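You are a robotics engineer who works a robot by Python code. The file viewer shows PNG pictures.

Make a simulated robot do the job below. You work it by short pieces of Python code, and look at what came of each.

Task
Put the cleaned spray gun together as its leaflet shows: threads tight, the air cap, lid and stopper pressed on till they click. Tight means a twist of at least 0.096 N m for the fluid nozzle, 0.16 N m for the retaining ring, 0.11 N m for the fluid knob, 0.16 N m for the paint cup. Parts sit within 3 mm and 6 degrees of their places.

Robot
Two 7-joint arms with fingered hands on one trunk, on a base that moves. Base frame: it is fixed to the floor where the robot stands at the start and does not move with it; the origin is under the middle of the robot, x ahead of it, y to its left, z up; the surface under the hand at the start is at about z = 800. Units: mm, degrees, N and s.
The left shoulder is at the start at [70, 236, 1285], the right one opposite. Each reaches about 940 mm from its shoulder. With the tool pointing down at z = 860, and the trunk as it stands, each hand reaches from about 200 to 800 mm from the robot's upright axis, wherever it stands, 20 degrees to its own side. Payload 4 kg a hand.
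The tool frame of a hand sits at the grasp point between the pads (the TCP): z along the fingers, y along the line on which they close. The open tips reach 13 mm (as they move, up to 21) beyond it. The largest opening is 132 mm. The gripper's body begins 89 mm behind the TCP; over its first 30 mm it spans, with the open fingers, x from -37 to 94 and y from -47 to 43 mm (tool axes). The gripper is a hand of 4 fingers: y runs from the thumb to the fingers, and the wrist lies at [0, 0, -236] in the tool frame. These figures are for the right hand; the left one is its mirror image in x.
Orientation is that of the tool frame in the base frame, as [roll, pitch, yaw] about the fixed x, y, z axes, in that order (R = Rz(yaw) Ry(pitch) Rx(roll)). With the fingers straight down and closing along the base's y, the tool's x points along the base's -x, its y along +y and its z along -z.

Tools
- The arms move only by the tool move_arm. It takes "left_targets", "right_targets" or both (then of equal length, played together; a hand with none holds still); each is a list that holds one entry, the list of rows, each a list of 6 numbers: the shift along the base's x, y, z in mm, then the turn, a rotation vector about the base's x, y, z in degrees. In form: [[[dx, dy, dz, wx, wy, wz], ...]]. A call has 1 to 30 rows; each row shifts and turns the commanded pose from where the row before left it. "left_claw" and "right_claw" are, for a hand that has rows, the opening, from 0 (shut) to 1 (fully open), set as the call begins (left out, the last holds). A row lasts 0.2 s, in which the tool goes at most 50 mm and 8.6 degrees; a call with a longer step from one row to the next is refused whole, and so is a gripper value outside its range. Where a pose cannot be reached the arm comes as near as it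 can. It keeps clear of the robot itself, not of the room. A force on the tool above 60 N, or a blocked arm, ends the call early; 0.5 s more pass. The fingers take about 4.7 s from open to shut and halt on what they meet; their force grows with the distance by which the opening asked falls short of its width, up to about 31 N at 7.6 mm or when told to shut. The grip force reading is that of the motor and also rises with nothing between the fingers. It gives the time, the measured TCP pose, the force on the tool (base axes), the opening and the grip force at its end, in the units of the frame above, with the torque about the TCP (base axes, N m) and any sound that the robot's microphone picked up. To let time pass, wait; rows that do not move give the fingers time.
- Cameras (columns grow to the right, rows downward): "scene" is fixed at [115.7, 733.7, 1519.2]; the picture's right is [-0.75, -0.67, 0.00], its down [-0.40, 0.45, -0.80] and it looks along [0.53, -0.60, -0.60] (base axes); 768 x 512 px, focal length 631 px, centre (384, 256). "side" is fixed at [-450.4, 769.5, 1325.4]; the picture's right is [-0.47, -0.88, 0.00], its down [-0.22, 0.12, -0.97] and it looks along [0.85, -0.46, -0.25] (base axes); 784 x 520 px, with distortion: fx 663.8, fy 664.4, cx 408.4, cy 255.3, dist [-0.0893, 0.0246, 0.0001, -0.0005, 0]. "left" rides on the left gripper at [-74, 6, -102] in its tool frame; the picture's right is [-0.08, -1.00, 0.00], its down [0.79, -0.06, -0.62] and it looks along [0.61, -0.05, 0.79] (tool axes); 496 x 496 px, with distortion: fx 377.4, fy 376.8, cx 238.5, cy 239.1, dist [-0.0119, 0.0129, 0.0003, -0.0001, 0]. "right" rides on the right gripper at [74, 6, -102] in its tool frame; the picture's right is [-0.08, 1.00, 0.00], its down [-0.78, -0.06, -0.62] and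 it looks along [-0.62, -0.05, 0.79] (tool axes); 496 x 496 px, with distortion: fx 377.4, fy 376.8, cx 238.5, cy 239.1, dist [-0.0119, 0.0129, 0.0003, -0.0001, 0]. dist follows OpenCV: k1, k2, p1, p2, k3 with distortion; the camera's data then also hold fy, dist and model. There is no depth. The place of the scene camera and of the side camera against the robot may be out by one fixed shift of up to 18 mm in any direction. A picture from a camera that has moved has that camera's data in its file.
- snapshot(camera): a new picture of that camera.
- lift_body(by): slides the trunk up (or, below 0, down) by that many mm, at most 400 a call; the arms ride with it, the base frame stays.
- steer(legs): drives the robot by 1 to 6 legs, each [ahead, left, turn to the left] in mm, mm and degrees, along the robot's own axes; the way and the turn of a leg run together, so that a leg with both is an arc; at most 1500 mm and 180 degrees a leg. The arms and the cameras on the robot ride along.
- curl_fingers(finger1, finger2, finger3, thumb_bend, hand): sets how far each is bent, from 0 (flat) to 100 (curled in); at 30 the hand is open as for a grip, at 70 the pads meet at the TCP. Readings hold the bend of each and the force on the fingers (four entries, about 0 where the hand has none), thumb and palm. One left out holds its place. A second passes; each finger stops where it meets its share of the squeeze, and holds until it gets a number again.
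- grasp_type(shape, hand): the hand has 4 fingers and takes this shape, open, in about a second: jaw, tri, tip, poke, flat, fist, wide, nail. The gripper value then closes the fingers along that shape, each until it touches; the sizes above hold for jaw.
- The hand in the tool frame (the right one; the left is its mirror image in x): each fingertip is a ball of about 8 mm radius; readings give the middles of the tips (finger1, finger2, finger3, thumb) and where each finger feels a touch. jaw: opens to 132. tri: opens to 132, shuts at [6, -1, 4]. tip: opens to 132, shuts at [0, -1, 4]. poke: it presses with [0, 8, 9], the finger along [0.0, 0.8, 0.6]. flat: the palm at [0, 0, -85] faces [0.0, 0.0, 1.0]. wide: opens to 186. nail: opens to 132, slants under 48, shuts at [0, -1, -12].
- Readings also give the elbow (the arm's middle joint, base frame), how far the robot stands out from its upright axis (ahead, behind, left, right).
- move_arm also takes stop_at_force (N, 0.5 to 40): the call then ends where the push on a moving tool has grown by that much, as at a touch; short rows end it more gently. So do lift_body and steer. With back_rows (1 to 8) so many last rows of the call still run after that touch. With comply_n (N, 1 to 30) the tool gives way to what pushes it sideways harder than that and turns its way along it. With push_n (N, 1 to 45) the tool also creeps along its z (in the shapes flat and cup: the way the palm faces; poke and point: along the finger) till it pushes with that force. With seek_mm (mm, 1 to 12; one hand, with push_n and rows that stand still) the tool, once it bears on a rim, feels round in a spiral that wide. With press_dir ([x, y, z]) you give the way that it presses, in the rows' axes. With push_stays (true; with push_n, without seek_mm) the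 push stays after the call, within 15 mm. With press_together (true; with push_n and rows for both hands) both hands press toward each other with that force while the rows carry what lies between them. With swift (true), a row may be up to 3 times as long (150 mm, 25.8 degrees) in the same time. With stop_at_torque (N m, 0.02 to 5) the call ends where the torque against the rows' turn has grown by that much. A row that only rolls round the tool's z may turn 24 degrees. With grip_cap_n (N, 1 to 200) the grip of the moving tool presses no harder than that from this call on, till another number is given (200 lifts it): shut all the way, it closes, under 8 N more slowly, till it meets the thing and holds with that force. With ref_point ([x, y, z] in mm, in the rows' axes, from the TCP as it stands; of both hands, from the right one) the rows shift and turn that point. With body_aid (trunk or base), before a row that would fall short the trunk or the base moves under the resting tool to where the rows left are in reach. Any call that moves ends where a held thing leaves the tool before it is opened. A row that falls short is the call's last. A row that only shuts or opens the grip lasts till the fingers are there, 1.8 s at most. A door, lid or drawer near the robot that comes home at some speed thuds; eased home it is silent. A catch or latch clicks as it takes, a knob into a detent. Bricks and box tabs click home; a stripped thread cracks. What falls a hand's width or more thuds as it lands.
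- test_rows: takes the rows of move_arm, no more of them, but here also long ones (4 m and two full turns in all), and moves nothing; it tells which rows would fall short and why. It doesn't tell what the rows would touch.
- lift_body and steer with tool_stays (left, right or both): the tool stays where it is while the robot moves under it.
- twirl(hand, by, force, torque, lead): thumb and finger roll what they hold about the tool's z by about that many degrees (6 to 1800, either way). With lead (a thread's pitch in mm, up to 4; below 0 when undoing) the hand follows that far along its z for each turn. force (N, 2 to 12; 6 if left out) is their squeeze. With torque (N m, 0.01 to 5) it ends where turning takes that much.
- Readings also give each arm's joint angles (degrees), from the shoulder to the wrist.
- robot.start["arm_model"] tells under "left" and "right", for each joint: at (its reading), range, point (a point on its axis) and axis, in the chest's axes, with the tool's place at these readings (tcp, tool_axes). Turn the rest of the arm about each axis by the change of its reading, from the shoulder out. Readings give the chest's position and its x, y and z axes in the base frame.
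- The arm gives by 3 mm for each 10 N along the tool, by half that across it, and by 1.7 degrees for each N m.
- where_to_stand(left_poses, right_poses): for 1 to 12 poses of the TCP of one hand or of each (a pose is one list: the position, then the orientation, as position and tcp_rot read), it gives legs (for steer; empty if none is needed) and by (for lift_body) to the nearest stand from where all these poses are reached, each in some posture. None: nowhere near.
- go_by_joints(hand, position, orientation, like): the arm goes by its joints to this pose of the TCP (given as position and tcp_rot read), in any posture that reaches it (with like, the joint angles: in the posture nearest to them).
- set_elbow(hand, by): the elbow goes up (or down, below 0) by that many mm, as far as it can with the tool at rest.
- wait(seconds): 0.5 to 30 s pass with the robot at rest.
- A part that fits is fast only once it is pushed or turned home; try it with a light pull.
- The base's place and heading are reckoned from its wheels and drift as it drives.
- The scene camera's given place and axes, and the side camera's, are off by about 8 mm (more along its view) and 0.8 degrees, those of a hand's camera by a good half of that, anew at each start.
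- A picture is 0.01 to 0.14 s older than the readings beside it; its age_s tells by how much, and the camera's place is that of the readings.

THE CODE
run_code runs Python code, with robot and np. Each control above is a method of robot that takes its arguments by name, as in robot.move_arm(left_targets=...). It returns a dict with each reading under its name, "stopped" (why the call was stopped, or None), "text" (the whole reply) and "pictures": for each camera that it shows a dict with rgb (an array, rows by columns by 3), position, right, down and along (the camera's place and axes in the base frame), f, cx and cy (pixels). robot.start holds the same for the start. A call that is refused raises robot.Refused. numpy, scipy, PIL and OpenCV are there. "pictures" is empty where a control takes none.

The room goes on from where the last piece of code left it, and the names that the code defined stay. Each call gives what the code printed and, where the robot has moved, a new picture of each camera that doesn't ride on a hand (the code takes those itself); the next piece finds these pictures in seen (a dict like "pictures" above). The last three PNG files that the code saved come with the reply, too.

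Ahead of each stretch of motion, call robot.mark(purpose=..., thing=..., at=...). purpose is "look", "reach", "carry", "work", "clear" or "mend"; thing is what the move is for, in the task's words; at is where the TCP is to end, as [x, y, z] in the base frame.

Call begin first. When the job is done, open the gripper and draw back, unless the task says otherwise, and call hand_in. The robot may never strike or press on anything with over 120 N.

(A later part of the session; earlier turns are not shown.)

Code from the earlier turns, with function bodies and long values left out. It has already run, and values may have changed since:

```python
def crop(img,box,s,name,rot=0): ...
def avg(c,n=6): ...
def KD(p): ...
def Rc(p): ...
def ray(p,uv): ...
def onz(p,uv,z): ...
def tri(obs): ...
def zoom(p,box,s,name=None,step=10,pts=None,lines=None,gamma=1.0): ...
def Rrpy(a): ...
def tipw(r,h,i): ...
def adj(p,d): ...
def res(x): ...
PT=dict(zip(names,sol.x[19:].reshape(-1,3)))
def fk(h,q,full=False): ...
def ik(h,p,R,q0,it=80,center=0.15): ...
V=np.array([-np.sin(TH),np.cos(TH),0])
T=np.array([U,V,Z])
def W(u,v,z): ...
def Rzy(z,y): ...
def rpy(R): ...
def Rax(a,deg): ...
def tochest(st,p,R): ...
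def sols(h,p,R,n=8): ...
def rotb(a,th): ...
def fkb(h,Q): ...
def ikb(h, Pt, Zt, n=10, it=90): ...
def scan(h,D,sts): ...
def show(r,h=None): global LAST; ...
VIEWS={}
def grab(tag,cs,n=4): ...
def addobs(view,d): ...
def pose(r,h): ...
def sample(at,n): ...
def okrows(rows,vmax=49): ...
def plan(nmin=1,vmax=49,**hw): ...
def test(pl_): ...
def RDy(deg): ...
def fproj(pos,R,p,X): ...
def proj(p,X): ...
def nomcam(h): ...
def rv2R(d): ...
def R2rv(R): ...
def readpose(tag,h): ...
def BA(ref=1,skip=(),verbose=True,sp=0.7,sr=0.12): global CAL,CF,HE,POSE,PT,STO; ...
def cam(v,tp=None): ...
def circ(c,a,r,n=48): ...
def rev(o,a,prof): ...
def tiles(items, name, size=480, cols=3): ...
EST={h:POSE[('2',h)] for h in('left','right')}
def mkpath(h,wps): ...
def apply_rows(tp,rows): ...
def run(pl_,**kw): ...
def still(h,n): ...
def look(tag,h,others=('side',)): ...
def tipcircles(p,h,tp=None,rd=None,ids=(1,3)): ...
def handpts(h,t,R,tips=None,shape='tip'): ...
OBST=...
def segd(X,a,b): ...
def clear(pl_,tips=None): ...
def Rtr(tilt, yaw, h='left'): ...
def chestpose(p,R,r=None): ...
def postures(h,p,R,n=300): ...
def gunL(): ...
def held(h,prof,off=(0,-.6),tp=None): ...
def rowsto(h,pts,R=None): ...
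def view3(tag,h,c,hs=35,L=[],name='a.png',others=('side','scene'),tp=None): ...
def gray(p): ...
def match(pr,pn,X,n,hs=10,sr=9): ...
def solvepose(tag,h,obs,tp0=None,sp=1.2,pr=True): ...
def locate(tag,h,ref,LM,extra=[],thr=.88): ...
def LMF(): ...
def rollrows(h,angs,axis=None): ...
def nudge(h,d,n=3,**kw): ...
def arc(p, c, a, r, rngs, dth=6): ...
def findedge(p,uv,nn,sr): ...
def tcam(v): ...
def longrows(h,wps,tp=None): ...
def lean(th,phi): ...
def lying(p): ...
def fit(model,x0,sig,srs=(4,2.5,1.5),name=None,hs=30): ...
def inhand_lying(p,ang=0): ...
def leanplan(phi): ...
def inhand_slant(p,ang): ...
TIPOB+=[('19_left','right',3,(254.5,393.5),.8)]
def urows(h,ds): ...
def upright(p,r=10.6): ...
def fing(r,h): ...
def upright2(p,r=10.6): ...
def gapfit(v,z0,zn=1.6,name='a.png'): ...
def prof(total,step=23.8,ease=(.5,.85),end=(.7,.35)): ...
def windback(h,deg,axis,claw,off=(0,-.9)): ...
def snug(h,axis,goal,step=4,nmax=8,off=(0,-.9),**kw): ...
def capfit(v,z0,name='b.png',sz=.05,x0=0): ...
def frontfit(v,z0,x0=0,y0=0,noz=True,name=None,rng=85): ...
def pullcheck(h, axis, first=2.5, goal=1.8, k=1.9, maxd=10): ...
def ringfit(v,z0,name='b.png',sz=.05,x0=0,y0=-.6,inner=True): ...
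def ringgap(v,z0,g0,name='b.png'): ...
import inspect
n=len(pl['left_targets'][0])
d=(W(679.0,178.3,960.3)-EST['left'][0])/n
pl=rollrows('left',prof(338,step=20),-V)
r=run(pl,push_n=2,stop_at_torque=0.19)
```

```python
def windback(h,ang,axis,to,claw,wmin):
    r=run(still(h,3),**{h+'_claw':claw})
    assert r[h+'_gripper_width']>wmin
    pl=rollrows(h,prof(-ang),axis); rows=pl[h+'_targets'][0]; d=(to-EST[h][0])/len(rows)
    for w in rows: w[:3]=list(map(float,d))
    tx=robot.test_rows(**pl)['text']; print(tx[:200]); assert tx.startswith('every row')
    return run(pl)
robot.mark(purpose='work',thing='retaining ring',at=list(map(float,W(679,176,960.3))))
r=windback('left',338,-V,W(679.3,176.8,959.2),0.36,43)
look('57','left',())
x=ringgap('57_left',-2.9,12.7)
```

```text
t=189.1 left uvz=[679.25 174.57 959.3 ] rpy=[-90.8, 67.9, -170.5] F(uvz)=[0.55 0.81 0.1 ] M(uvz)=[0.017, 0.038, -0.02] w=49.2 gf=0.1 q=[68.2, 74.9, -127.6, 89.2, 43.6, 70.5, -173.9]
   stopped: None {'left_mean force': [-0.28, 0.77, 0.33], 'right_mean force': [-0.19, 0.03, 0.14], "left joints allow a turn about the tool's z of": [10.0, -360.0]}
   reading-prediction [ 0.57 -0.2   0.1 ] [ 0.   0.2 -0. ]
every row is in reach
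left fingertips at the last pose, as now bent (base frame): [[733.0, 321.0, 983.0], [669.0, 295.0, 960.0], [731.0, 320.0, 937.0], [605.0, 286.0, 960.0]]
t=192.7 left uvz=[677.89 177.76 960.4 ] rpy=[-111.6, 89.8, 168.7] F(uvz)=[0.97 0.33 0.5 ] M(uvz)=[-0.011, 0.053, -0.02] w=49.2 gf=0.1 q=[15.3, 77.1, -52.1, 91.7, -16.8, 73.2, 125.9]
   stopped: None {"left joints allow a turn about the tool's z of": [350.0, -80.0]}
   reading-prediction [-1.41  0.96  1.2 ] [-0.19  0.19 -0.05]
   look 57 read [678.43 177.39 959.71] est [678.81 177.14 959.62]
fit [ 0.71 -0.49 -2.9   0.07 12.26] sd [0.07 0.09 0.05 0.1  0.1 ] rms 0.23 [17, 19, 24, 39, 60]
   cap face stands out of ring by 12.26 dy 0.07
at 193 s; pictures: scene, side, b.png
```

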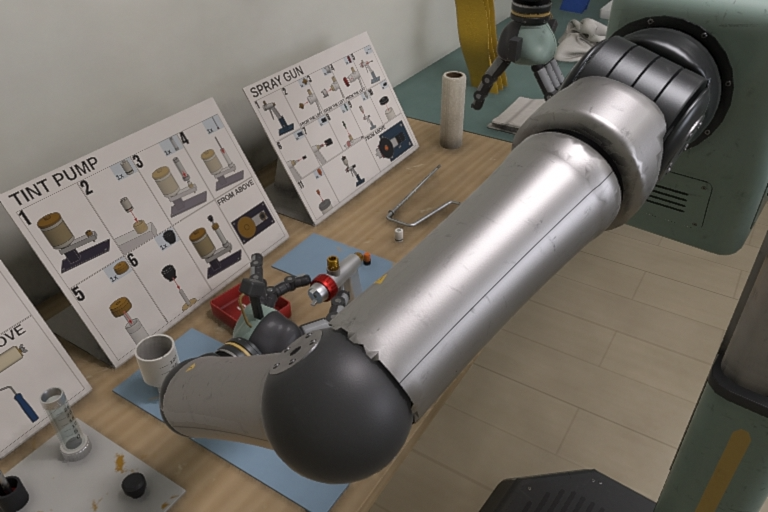

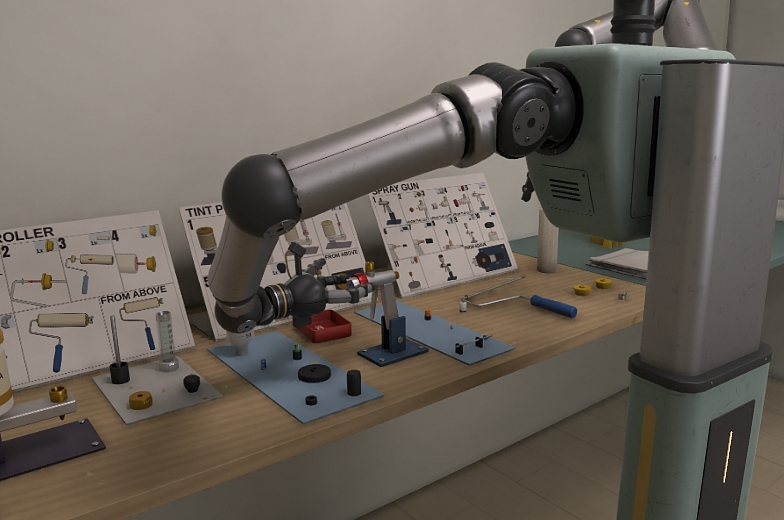

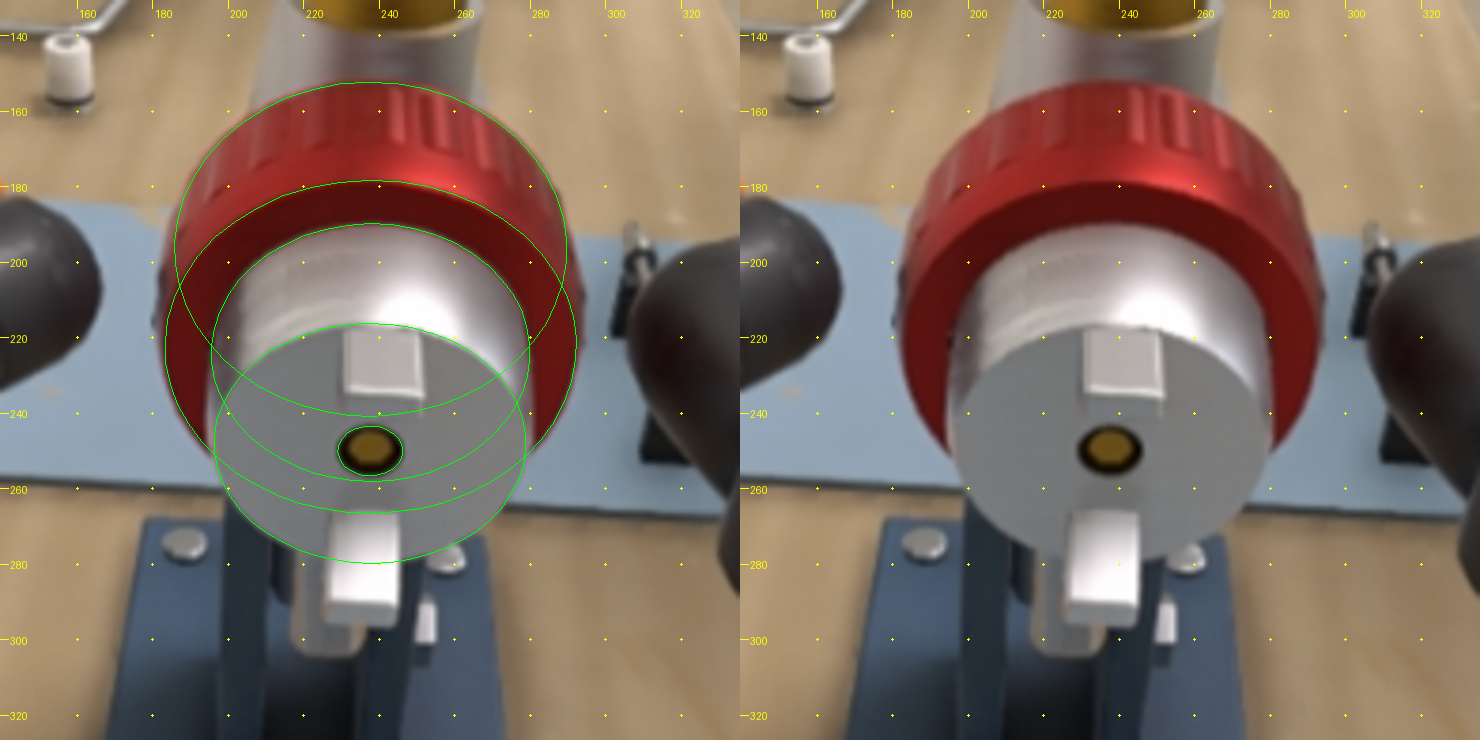

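```python
r=run(still('left',4),left_claw=0,grip_cap_n=16)
assert 30<r['left_gripper_width']<36
pl=rollrows('left',prof(338,step=16),-V); test(pl)
r=run(pl,push_n=1.5,stop_at_torque=0.16)
look('58','left',())
x=ringgap('58_left',-3.0,13.5)
```

```text
t=194.9 left uvz=[677.66 177.6  960.4 ] rpy=[179.7, 89.6, 100.0] F(uvz)=[ 0.37 -0.78  1.3 ] M(uvz)=[-0.001, -0.061, -0.03] w=33.7 gf=15.9 q=[15.4, 77.4, -52.2, 92.0, -16.9, 72.9, 125.8]
   stopped: None {'left_mean force': [0.34, -0.24, 0.15], 'left_touch': [None, [0.3, 19.1, 4.7], None, [-1.3, -19.0, 2.8]], 'right_mean force': [0.15, -0.18, 0.11], "left joints allow a turn about the tool's z of": [350.0, -80.0]}
   reading-prediction [-1.15  0.47  0.78] [ 0.23 -0.09 -0.03]
rows 23 every row is in reach
left fingertips at the last pose, as now bent (base frame): [[719.0, 307.0, 951.0], [659.0, 293.0, 951.0], [702.0, 304.0, 908.0], [613.0, 287.0, 969.0]]
t=200.0 left uvz=[677.55 175.29 960.1 ] rpy=[-90.6, 68.0, -170.3] F(uvz)=[-0.55  2.03  0.6 ] M(uvz)=[0.037, 0.034, 0.01] w=33.3 gf=16.4 q=[68.1, 75.2, -127.2, 89.4, 43.1, 70.6, -174.0]
   stopped: None {'left_touch': [None, [0.9, 19.1, 4.2], None, [-1.4, -19.0, 3.3]], "left joints allow a turn about the tool's z of": [10.0, -360.0]}
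   reading-prediction [-1.14 -1.9   0.4 ] [-0.08 -0.05  0.06]
   look 58 read [678.07 175.83 959.8 ] est [677.55 175.29 960.1 ]
fit [ 0.96 -0.35 -3.    0.06 13.56] sd [0.07 0.11 0.05 0.12 0.11] rms 0.28 [17, 19, 23, 39, 60]
   cap face stands out of ring by 13.56 dy 0.06
at 200 s; pictures: scene, side, b.png
```

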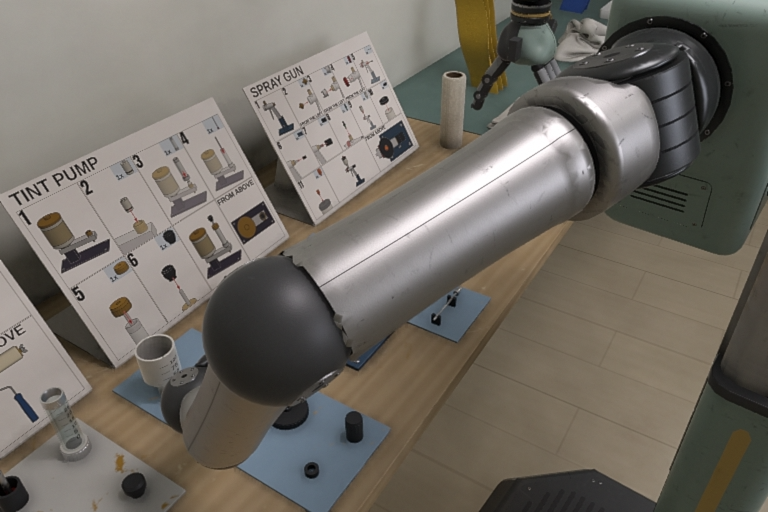

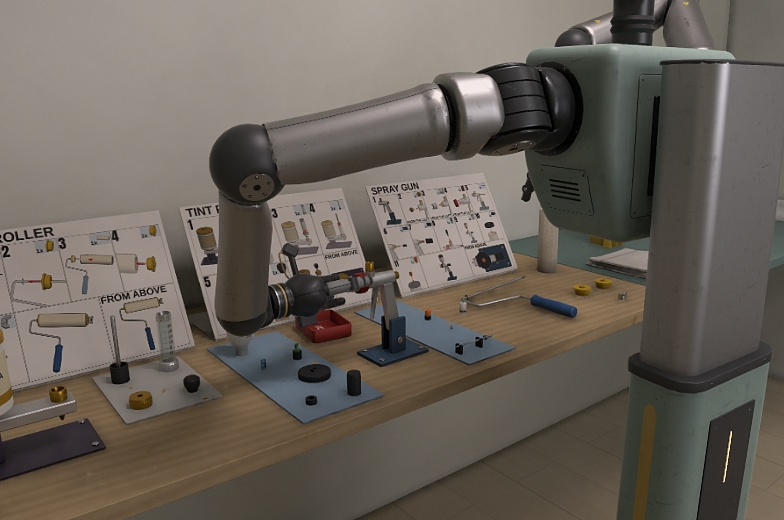

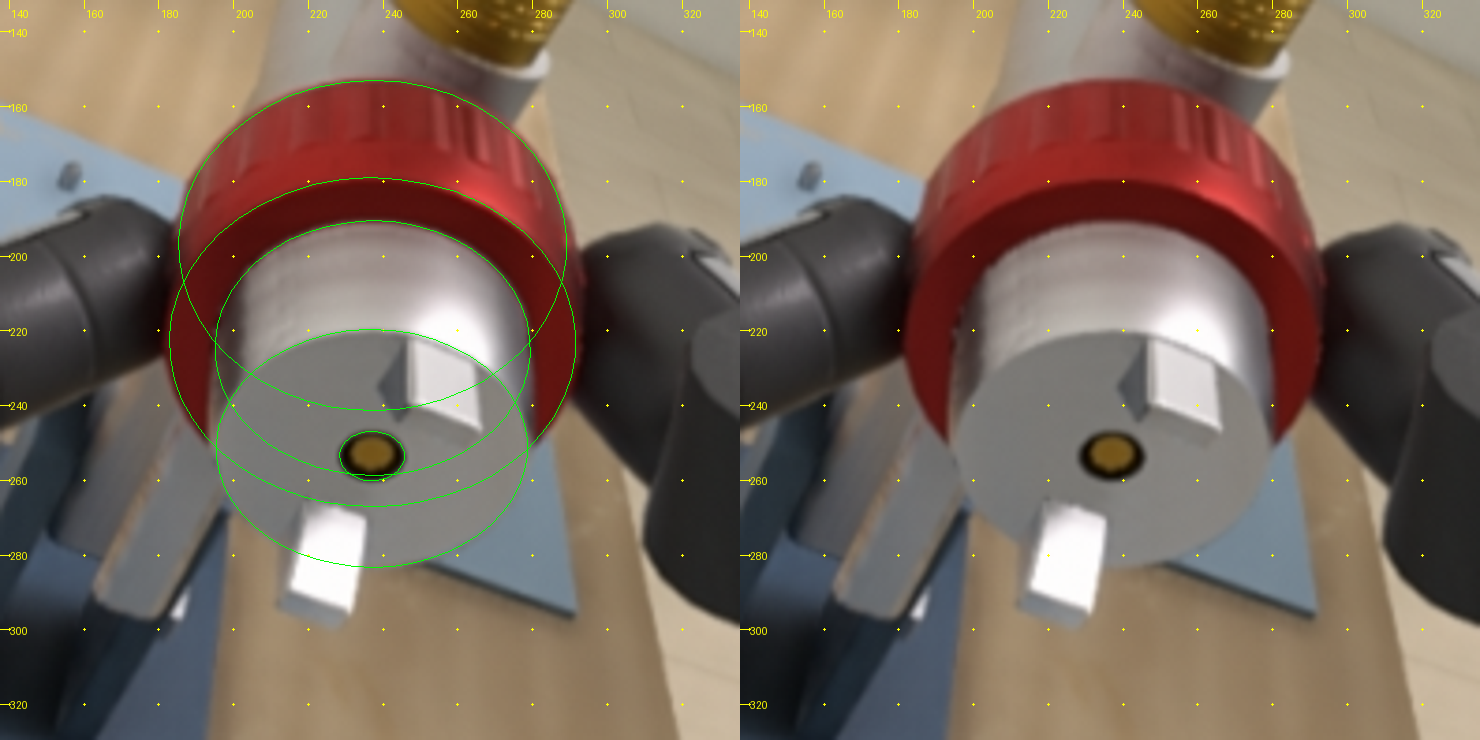

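```python
robot.mark(purpose='work',thing='retaining ring',at=list(map(float,W(679,175.5,960.3))))
r=windback('left',338,-V,EST['left'][0]+W(0.6,0.8,-0.1),0.36,43)
look('59','left',())
x=ringgap('59_left',-2.7,13.2)
assert abs(x[0])<2 and abs(x[1])<2
r=run(still('left',4),left_claw=0,grip_cap_n=16)
assert 30<r['left_gripper_width']<36
pl=rollrows('left',prof(338,step=14),-V); test(pl)
r=run(pl,push_n=1.5,stop_at_torque=0.16)
look('60','left',())
x=ringgap('60_left',-2.8,14)
```

```text
t=201.8 left uvz=[678.96 174.12 960.5 ] rpy=[-90.4, 67.7, -170.1] F(uvz)=[-0.09 -0.49 -0.7 ] M(uvz)=[-0.004, -0.02, -0.03] w=48.5 gf=0.1 q=[67.7, 75.0, -126.7, 89.3, 43.3, 70.7, -173.8]
   stopped: None {'left_mean force': [-0.07, 0.89, 0.18], 'right_mean force': [0.1, 0.03, 0.04], "left joints allow a turn about the tool's z of": [10.0, -360.0]}
   reading-prediction [ 1.42 -1.17  0.4 ] [-0.07  0.3   0.01]
every row is in reach
left fingertips at the last pose, as now bent (base frame): [[735.0, 324.0, 983.0], [669.0, 295.0, 960.0], [735.0, 324.0, 937.0], [604.0, 285.0, 960.0]]
t=205.5 left uvz=[679.59 176.44 960.5 ] rpy=[-123.3, 89.5, 157.0] F(uvz)=[-0.66 -0.29  0.2 ] M(uvz)=[0.008, -0.012, -0.02] w=48.5 gf=0.2 q=[15.8, 77.4, -52.7, 92.1, -16.3, 72.8, 126.7]
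   stopped: None {"left joints allow a turn about the tool's z of": [350.0, -80.0]}
   reading-prediction [1.44 0.36 0.5 ] [ 0.12  0.27 -0.03]
   look 59 read [678.89 176.55 960.54] est [678.65 176.21 960.18]
fit [ 1.28 -0.43 -2.7   0.06 13.54] sd [0.07 0.1  0.05 0.11 0.11] rms 0.26 [17, 19, 24, 40, 60]
   cap face stands out of ring by 13.54 dy 0.06
t=207.6 left uvz=[679.45 176.27 960.6 ] rpy=[-139.3, 89.5, 140.8] F(uvz)=[-0.36 -0.85 -0.9 ] M(uvz)=[0.008, -0.012, 0.03] w=34.5 gf=7.4 q=[15.8, 77.4, -52.7, 92.1, -16.2, 72.8, 126.6]
   stopped: None {'left_mean force': [0.08, -0.42, 0.16], 'left_touch': [None, [-1.2, 18.6, 5.2], None, [1.3, -19.3, 3.0]], 'right_mean force': [-0.06, -0.02, -0.06], "left joints allow a turn about the tool's z of": [350.0, -80.0]}
   reading-prediction [0.8  0.05 0.42] [ 0.17  0.04 -0.21]
rows 26 every row is in reach
left fingertips at the last pose, as now bent (base frame): [[722.0, 308.0, 950.0], [661.0, 293.0, 951.0], [704.0, 304.0, 908.0], [614.0, 287.0, 970.0]]
t=209.7 left uvz=[679.46 175.76 959.9 ] rpy=[90.0, 7.0, 10.4] F(uvz)=[-0.83  0.45  0.1 ] M(uvz)=[-0.008, -0.1, -0.01] w=32.4 gf=16.3 q=[25.5, 78.8, -67.6, 92.5, -2.1, 73.1, 52.3]
   stopped: stopped in row 8 (left hand): the torque grew by the amount asked; the commanded pose is now the measured one {'left_touch': [None, [0.6, 17.8, 4.8], None, [-0.2, -19.0, 2.8]], "left joints allow a turn about the tool's z of": [270.0, -170.0], 'stopped in row 8 (left hand)': 'the torque grew by the amount asked; the commanded pose is now the measured one'}
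   reading-prediction [ 0.73 -0.46 -0.32] [  -0.11 -105.3    -0.04]
   look 60 read [678.92 175.88 960.64] est [679.46 175.76 959.9 ]
fit [ 1.16 -0.68 -2.81  0.01 14.03] sd [0.07 0.1  0.05 0.11 0.11] rms 0.29 [17, 19, 24, 37, 60]
   cap face stands out of ring by 14.03 dy 0.01
at 210 s; pictures: scene, side, b.png
```

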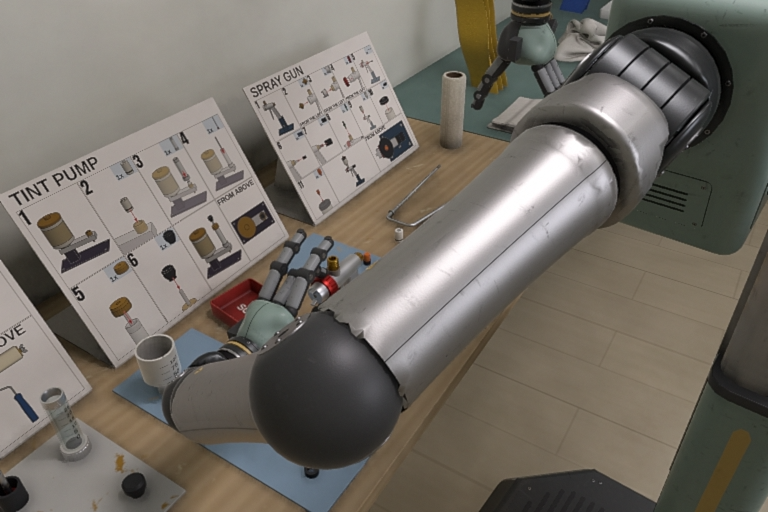

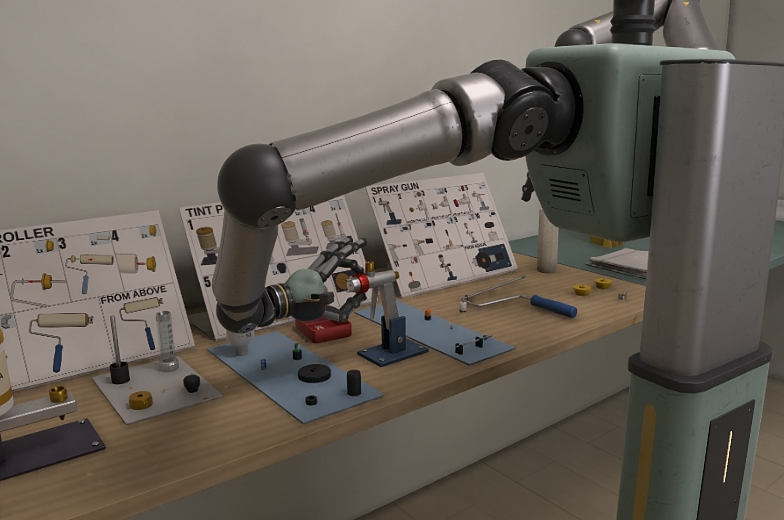

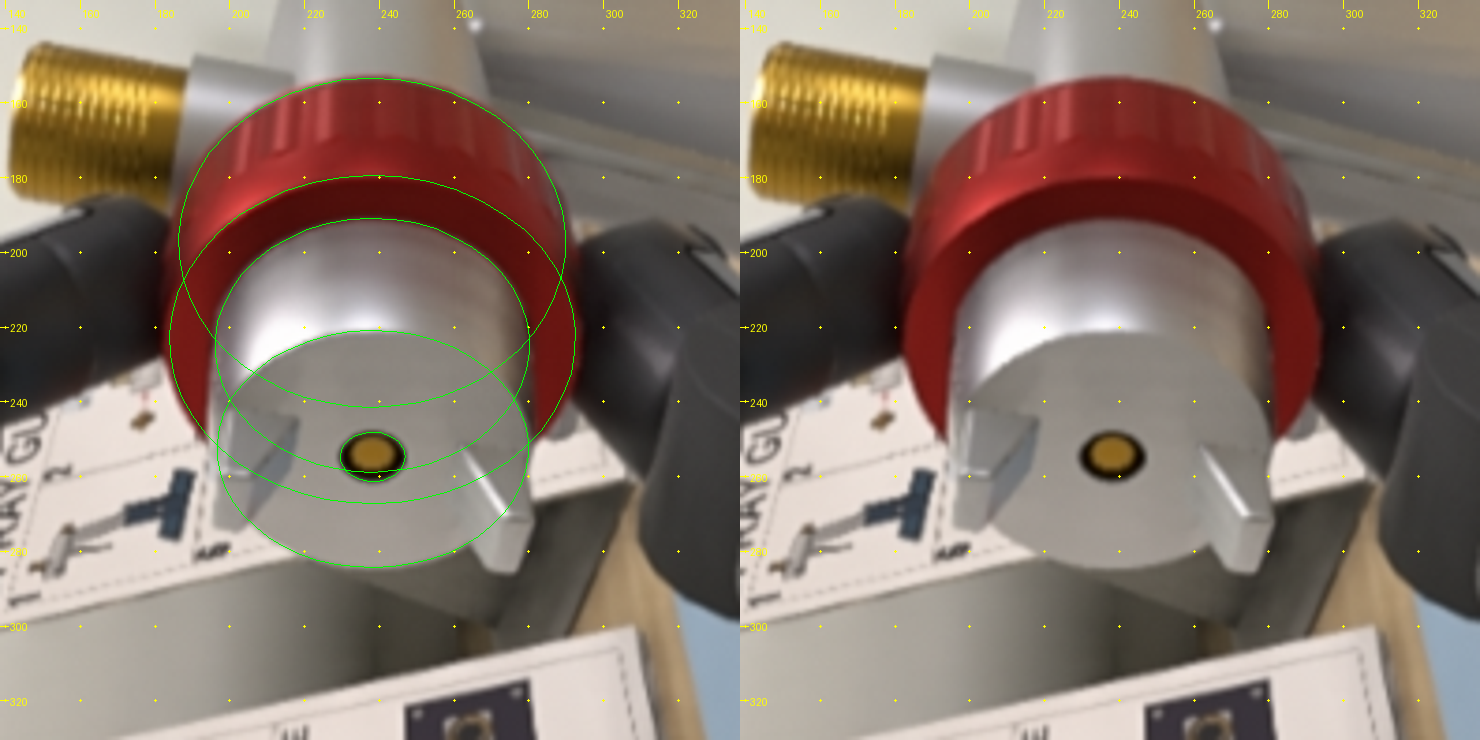

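```python
robot.mark(purpose='work',thing='retaining ring',at=list(map(float,EST['left'][0])))
r=snug('left',-V,0.235,step=4,nmax=8,off=(.8,-.6),grip_cap_n=18)
r=robot.wait(seconds=0.6); print({k:v for k,v in r.items() if 'torque' in k or 'mean' in k})
```

```text
t=210.5 turned 3.5 torque 0.079 F=[ 2.13  0.53 -0.8 ] w=32.4 gf=14.4 None None [None, [-0.4, 17.2, 5.0], None, [0.0, -19.3, 3.1]]
  t=211.1 turned 6.9 torque 0.308 F=[-1.58  1.4  -0.6 ] w=32.3 gf=17.7 None None [None, [-0.3, 19.1, 5.3], None, [1.6, -18.0, 2.8]]
{'left_mean force': [-1.28, 1.4, -0.08], 'left_ft_torque': [-0.13, 0.27, -0.02], 'right_mean force': [0.37, -0.15, -0.22], 'right_ft_torque': [0.01, -0.03, 0.03]}
at 212 s; pictures: scene, side
```

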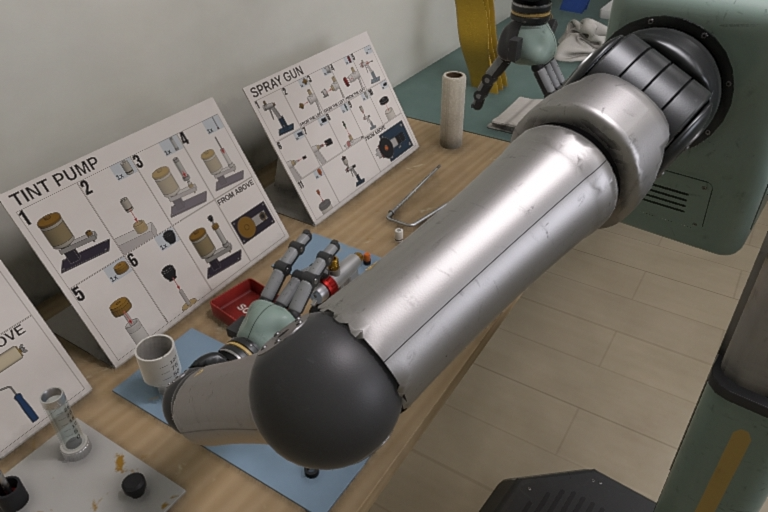

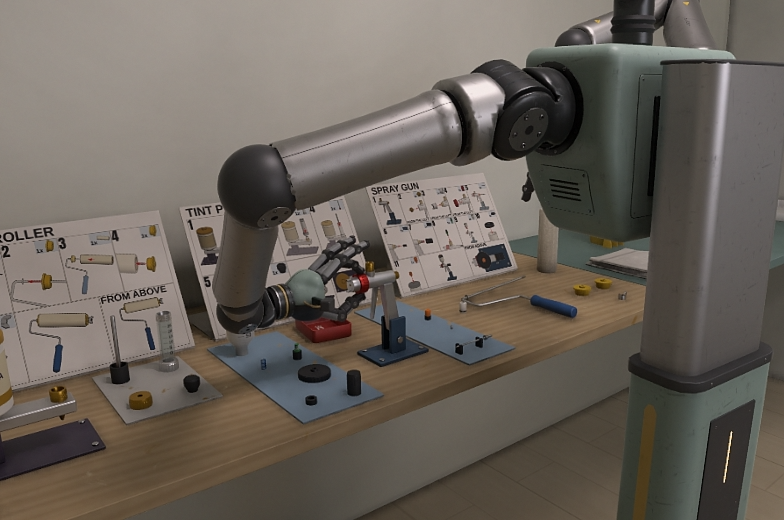

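```python
PL=W(560,245,985)
robot.mark(purpose='clear',thing='retaining ring',at=list(map(float,PL)))
r=run(still('left',3),left_claw=0.45)
look('61','left',())
x=ringgap('61_left',-2.8,14)
RL=EST['left'][1]; print(T@RL)
print(T@EST['right'][0],T@EST['right'][1], OBST.keys())
for k in ['needle_r','front','inlet','stopper']: print(k,T@PT[k])
print(list(PT))
pl=plan(left=[(W(679,225,961),RL),(W(640,250,972),RL),(PL,RL)],right=[(W(589,-90,930),RDy(90)),(W(589,-80,868),RDy(90))])
test(pl); clear(pl)
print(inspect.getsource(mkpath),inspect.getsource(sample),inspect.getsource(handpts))
```

```text
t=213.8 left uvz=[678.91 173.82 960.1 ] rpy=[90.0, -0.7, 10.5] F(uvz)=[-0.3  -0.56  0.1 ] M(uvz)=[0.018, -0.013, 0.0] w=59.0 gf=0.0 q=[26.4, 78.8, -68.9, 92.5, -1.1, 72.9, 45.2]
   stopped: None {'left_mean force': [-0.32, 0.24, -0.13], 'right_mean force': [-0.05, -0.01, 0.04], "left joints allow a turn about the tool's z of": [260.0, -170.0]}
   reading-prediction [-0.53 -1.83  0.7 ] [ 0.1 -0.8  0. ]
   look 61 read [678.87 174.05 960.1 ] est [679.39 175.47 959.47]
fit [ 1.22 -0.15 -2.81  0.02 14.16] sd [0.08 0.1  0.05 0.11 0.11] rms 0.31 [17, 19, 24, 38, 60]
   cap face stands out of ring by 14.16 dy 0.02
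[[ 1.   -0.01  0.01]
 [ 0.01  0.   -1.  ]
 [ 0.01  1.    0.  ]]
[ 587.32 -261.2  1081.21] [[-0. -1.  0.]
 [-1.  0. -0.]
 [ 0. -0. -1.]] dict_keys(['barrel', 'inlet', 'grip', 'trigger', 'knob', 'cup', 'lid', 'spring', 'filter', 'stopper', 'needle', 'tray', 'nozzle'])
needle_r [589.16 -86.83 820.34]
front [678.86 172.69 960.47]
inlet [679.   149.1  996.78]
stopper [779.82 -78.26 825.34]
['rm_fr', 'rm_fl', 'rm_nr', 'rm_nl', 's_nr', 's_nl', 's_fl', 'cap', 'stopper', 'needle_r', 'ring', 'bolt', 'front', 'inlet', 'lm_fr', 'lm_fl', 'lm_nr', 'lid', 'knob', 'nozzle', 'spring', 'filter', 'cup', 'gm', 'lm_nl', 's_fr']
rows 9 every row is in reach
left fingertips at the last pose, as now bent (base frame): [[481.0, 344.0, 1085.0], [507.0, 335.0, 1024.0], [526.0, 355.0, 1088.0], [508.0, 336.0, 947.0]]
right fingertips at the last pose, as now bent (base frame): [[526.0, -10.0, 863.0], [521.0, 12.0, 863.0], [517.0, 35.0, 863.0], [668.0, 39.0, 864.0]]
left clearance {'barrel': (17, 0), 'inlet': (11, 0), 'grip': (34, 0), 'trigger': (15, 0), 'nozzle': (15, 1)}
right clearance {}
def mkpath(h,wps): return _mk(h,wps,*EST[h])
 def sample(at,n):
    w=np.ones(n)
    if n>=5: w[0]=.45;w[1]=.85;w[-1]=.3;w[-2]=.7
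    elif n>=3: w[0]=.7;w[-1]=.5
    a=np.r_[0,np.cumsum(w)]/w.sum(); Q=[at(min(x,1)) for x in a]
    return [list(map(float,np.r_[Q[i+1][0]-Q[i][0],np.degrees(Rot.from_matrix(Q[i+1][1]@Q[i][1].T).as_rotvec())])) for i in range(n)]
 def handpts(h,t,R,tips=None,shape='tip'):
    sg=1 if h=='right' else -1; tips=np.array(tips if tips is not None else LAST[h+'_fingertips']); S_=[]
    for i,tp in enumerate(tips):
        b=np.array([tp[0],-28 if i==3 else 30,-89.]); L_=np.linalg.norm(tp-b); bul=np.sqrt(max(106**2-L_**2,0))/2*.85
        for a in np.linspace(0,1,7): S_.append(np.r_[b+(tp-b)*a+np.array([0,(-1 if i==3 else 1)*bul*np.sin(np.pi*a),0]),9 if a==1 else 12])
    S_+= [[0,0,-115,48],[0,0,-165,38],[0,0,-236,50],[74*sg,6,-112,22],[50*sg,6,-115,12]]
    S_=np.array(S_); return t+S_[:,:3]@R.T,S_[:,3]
at 214 s; pictures: scene, side, b.png
```

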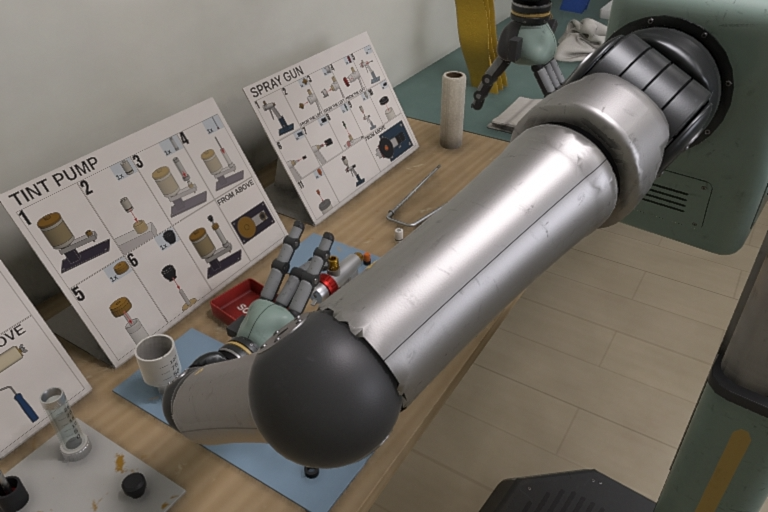

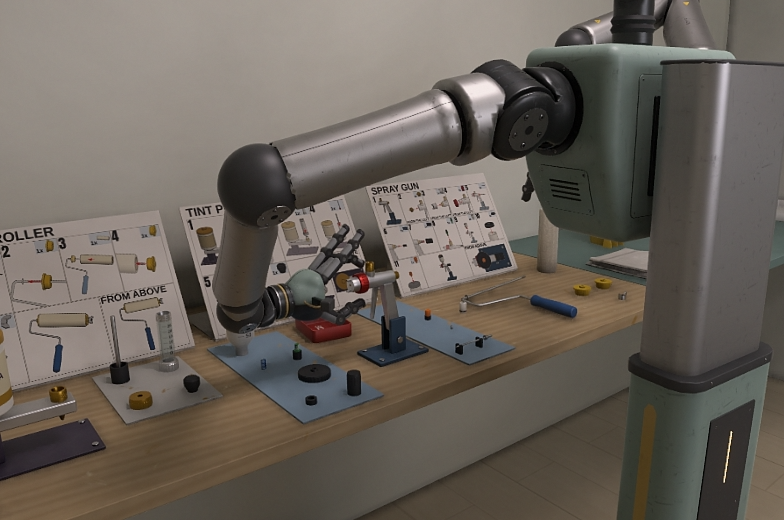

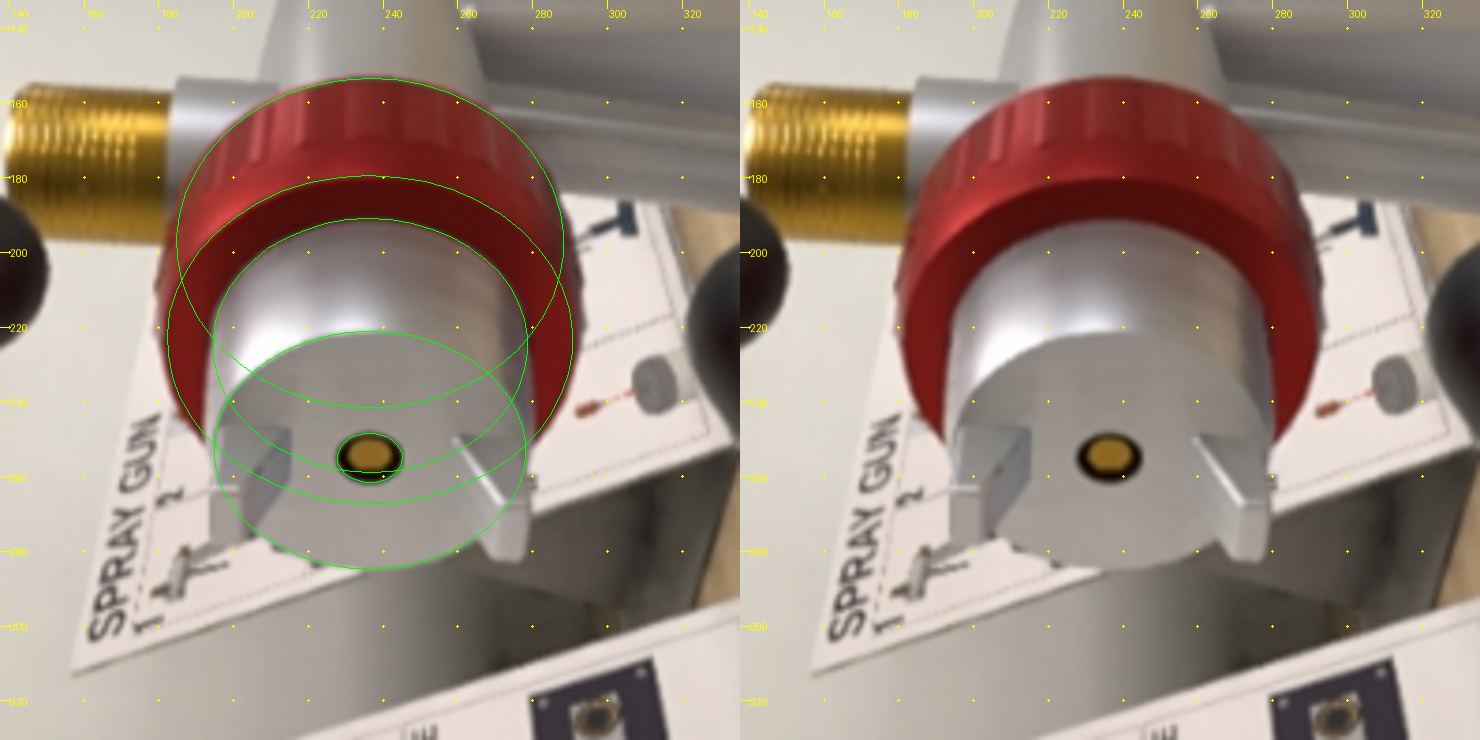

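```python
PL=W(550,222,985)
robot.mark(purpose='reach',thing='needle',at=list(map(float,W(589,-80,824.5))))
r=robot.grasp_type(shape='tip',hand='right'); show(r,'right')
pl=plan(nmin=12,left=[(W(679,222,961),RL),(W(640,232,970),RL),(PL,RL)],right=[(W(589,-92,930),RDy(90)),(W(589,-80,862),RDy(90))])
test(pl); clear(pl)
r=run(pl,right_claw=0.2)
look('62','right',('left',))
fing(r,'right')
from PIL import Image
Image.fromarray(np.hstack([VIEWS['62_right']['rgb'],VIEWS['62_left']['rgb']])).resize((1488,744),Image.LANCZOS).save('a.png')
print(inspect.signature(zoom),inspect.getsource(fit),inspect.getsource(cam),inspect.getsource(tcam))
```

```text
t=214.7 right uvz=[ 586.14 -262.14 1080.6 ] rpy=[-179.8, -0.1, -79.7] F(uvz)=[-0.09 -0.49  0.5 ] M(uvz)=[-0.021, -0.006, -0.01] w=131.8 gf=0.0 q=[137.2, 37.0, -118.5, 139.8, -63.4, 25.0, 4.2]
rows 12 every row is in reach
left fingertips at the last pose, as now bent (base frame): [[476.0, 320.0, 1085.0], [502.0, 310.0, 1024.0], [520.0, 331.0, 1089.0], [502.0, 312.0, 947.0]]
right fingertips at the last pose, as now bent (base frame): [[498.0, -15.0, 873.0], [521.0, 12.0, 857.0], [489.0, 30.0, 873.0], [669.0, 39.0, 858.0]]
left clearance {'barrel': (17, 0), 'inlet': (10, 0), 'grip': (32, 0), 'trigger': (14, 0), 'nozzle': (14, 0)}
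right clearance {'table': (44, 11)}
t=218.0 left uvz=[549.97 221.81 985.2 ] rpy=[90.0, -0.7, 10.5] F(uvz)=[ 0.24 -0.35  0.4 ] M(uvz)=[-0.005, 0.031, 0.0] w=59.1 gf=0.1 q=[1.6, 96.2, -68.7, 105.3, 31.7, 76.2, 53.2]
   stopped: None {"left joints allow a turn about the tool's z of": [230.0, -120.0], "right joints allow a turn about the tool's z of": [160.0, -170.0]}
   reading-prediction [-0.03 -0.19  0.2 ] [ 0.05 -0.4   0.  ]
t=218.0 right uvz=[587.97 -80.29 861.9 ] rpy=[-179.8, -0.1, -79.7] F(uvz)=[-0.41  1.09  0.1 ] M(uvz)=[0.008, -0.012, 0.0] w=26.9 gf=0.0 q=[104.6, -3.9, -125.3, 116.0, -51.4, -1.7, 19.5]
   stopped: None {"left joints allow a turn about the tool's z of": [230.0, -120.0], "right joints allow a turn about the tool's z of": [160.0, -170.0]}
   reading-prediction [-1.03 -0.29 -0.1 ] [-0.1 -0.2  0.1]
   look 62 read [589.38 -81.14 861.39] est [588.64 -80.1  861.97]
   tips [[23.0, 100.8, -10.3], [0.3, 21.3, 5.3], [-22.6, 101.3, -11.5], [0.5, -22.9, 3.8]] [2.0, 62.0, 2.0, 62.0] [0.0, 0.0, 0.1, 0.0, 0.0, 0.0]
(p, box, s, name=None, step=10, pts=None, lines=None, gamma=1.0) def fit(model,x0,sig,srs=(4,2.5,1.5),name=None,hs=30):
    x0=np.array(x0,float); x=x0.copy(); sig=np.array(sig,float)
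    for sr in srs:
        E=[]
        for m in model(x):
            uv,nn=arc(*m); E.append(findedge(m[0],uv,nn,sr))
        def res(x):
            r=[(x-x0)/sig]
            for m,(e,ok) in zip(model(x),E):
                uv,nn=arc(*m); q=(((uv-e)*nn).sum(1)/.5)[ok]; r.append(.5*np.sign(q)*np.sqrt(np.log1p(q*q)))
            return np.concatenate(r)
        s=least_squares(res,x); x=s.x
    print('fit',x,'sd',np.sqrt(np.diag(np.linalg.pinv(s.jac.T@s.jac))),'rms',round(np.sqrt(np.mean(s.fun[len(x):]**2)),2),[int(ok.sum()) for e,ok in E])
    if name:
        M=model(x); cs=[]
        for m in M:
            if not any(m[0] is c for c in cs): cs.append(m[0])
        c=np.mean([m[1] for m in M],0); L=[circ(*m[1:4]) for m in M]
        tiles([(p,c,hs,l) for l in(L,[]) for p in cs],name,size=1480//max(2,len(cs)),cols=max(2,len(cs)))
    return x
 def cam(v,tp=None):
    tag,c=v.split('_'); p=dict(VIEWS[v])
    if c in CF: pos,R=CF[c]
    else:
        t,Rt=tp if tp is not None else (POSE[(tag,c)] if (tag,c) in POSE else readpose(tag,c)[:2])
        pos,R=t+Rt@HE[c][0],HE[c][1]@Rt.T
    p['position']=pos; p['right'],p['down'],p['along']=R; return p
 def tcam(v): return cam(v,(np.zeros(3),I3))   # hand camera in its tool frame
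at 218 s; pictures: scene, side, a.png
```

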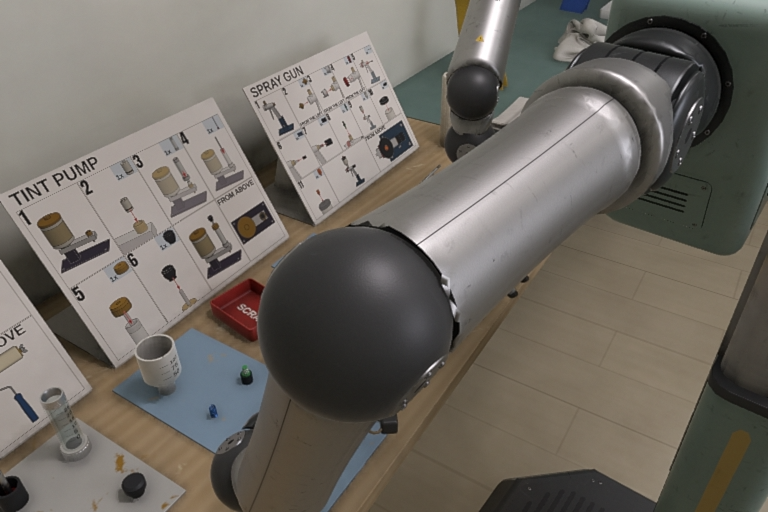

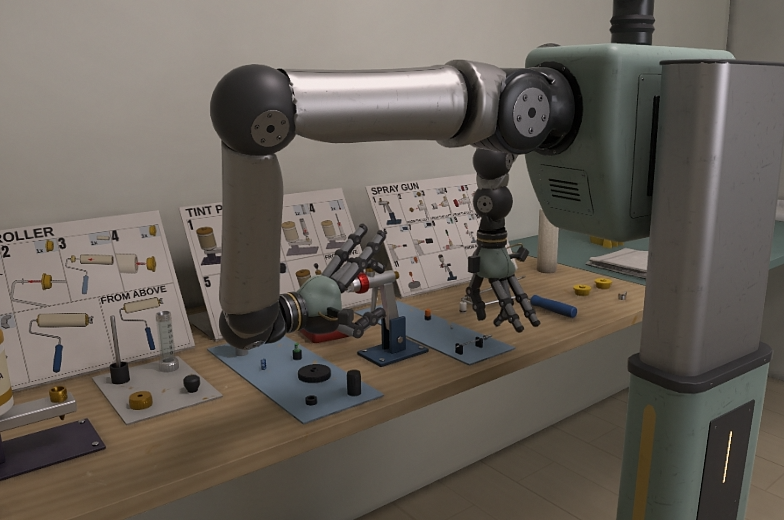

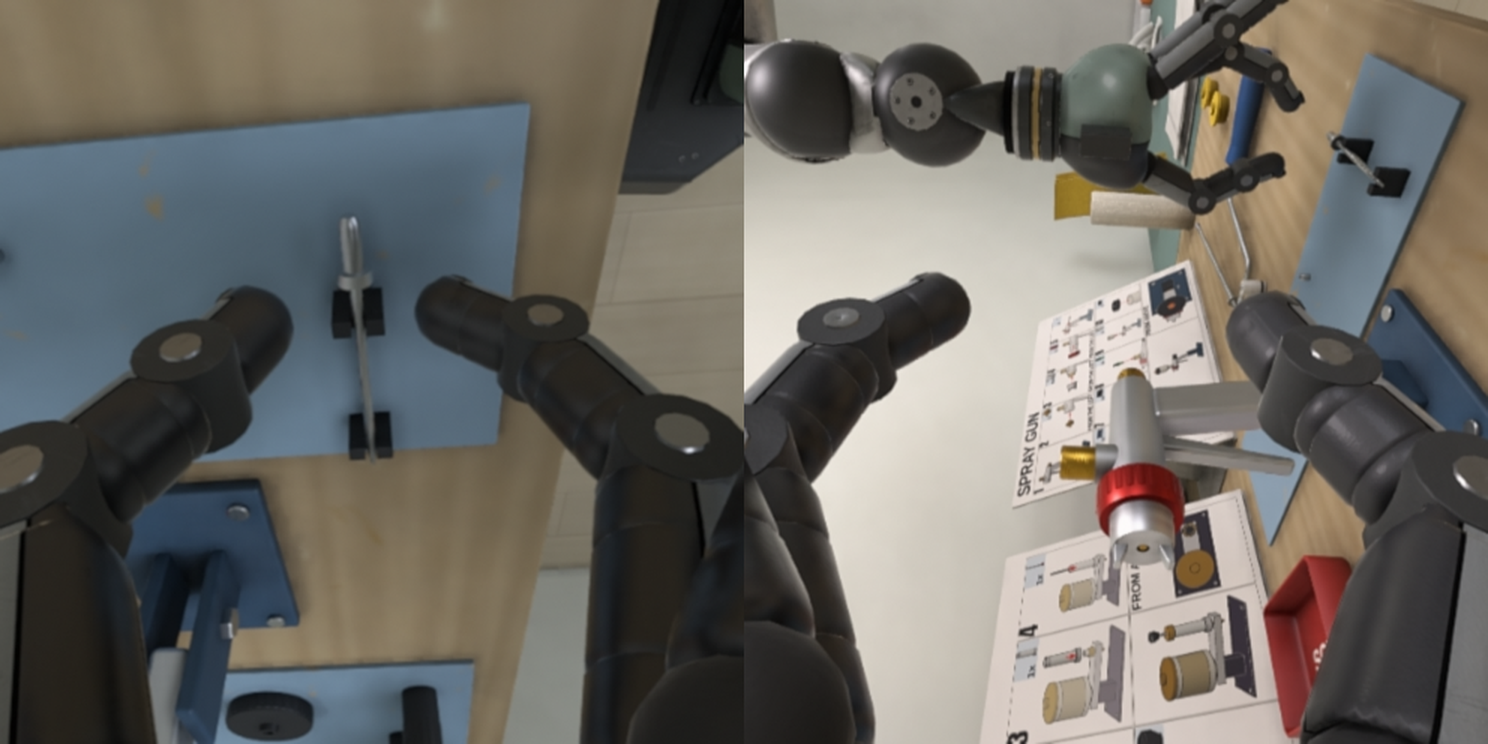

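```python
print(TIPOB)
p=cam('62_right')
print({n:proj(p,X).round(1).tolist() for n,X in PT.items() if 0<proj(p,X).ravel()[0]<496 and 0<proj(p,X).ravel()[1]<496})
zoom(p,(130,130,330,320),7,'a.png',step=10)
```

```text
[('0_side', 'left', 3, (434.2, 156.5), 1), ('0_side', 'left', 2, (345.7, 164.8), 1), ('0_side', 'right', 3, (546.2, 133.3), 1), ('0_side', 'right', 0, (489.8, 137.5), 1), ('0_scene', 'left', 3, (495, 178.3), 1), ('0_scene', 'right', 3, (538.5, 42.8), 1), ('2_left', 'left', 1, (145.2, 205.3), 1.2), ('2_left', 'left', 3, (331, 220.5), 1.2), ('2_side', 'left', 1, (325.5, 359.2), 0.7), ('2_side', 'left', 0, (358.8, 360.7), 0.7), ('2_side', 'left', 2, (371.5, 349.8), 0.7), ('2_scene', 'left', 1, (332.25, 431.6), 0.7), ('2_scene', 'left', 0, (389.5, 438.5), 0.7), ('2_scene', 'left', 2, (391.1, 407.6), 0.7), ('3_left', 'left', 1, (165.5, 207.3), 1.2), ('3_left', 'left', 3, (311.3, 217.5), 1.2), ('19_left', 'right', 3, (254.5, 393.5), 0.8)]
{'rm_nr': [[353.6, 68.9]], 'rm_nl': [[331.1, 294.2]], 's_nr': [[158.3, 341.3]], 's_nl': [[183.9, 413.8]], 's_fl': [[113.5, 417.2]], 'cap': [[60.1, 284.3]], 'needle_r': [[233.6, 147.0]], 'bolt': [[155.0, 414.4]], 'lm_nr': [[315.5, 441.2]], 'lid': [[178.6, 487.1]], 's_fr': [[71.9, 346.3]]}
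at 218 s; pictures: a.png
```

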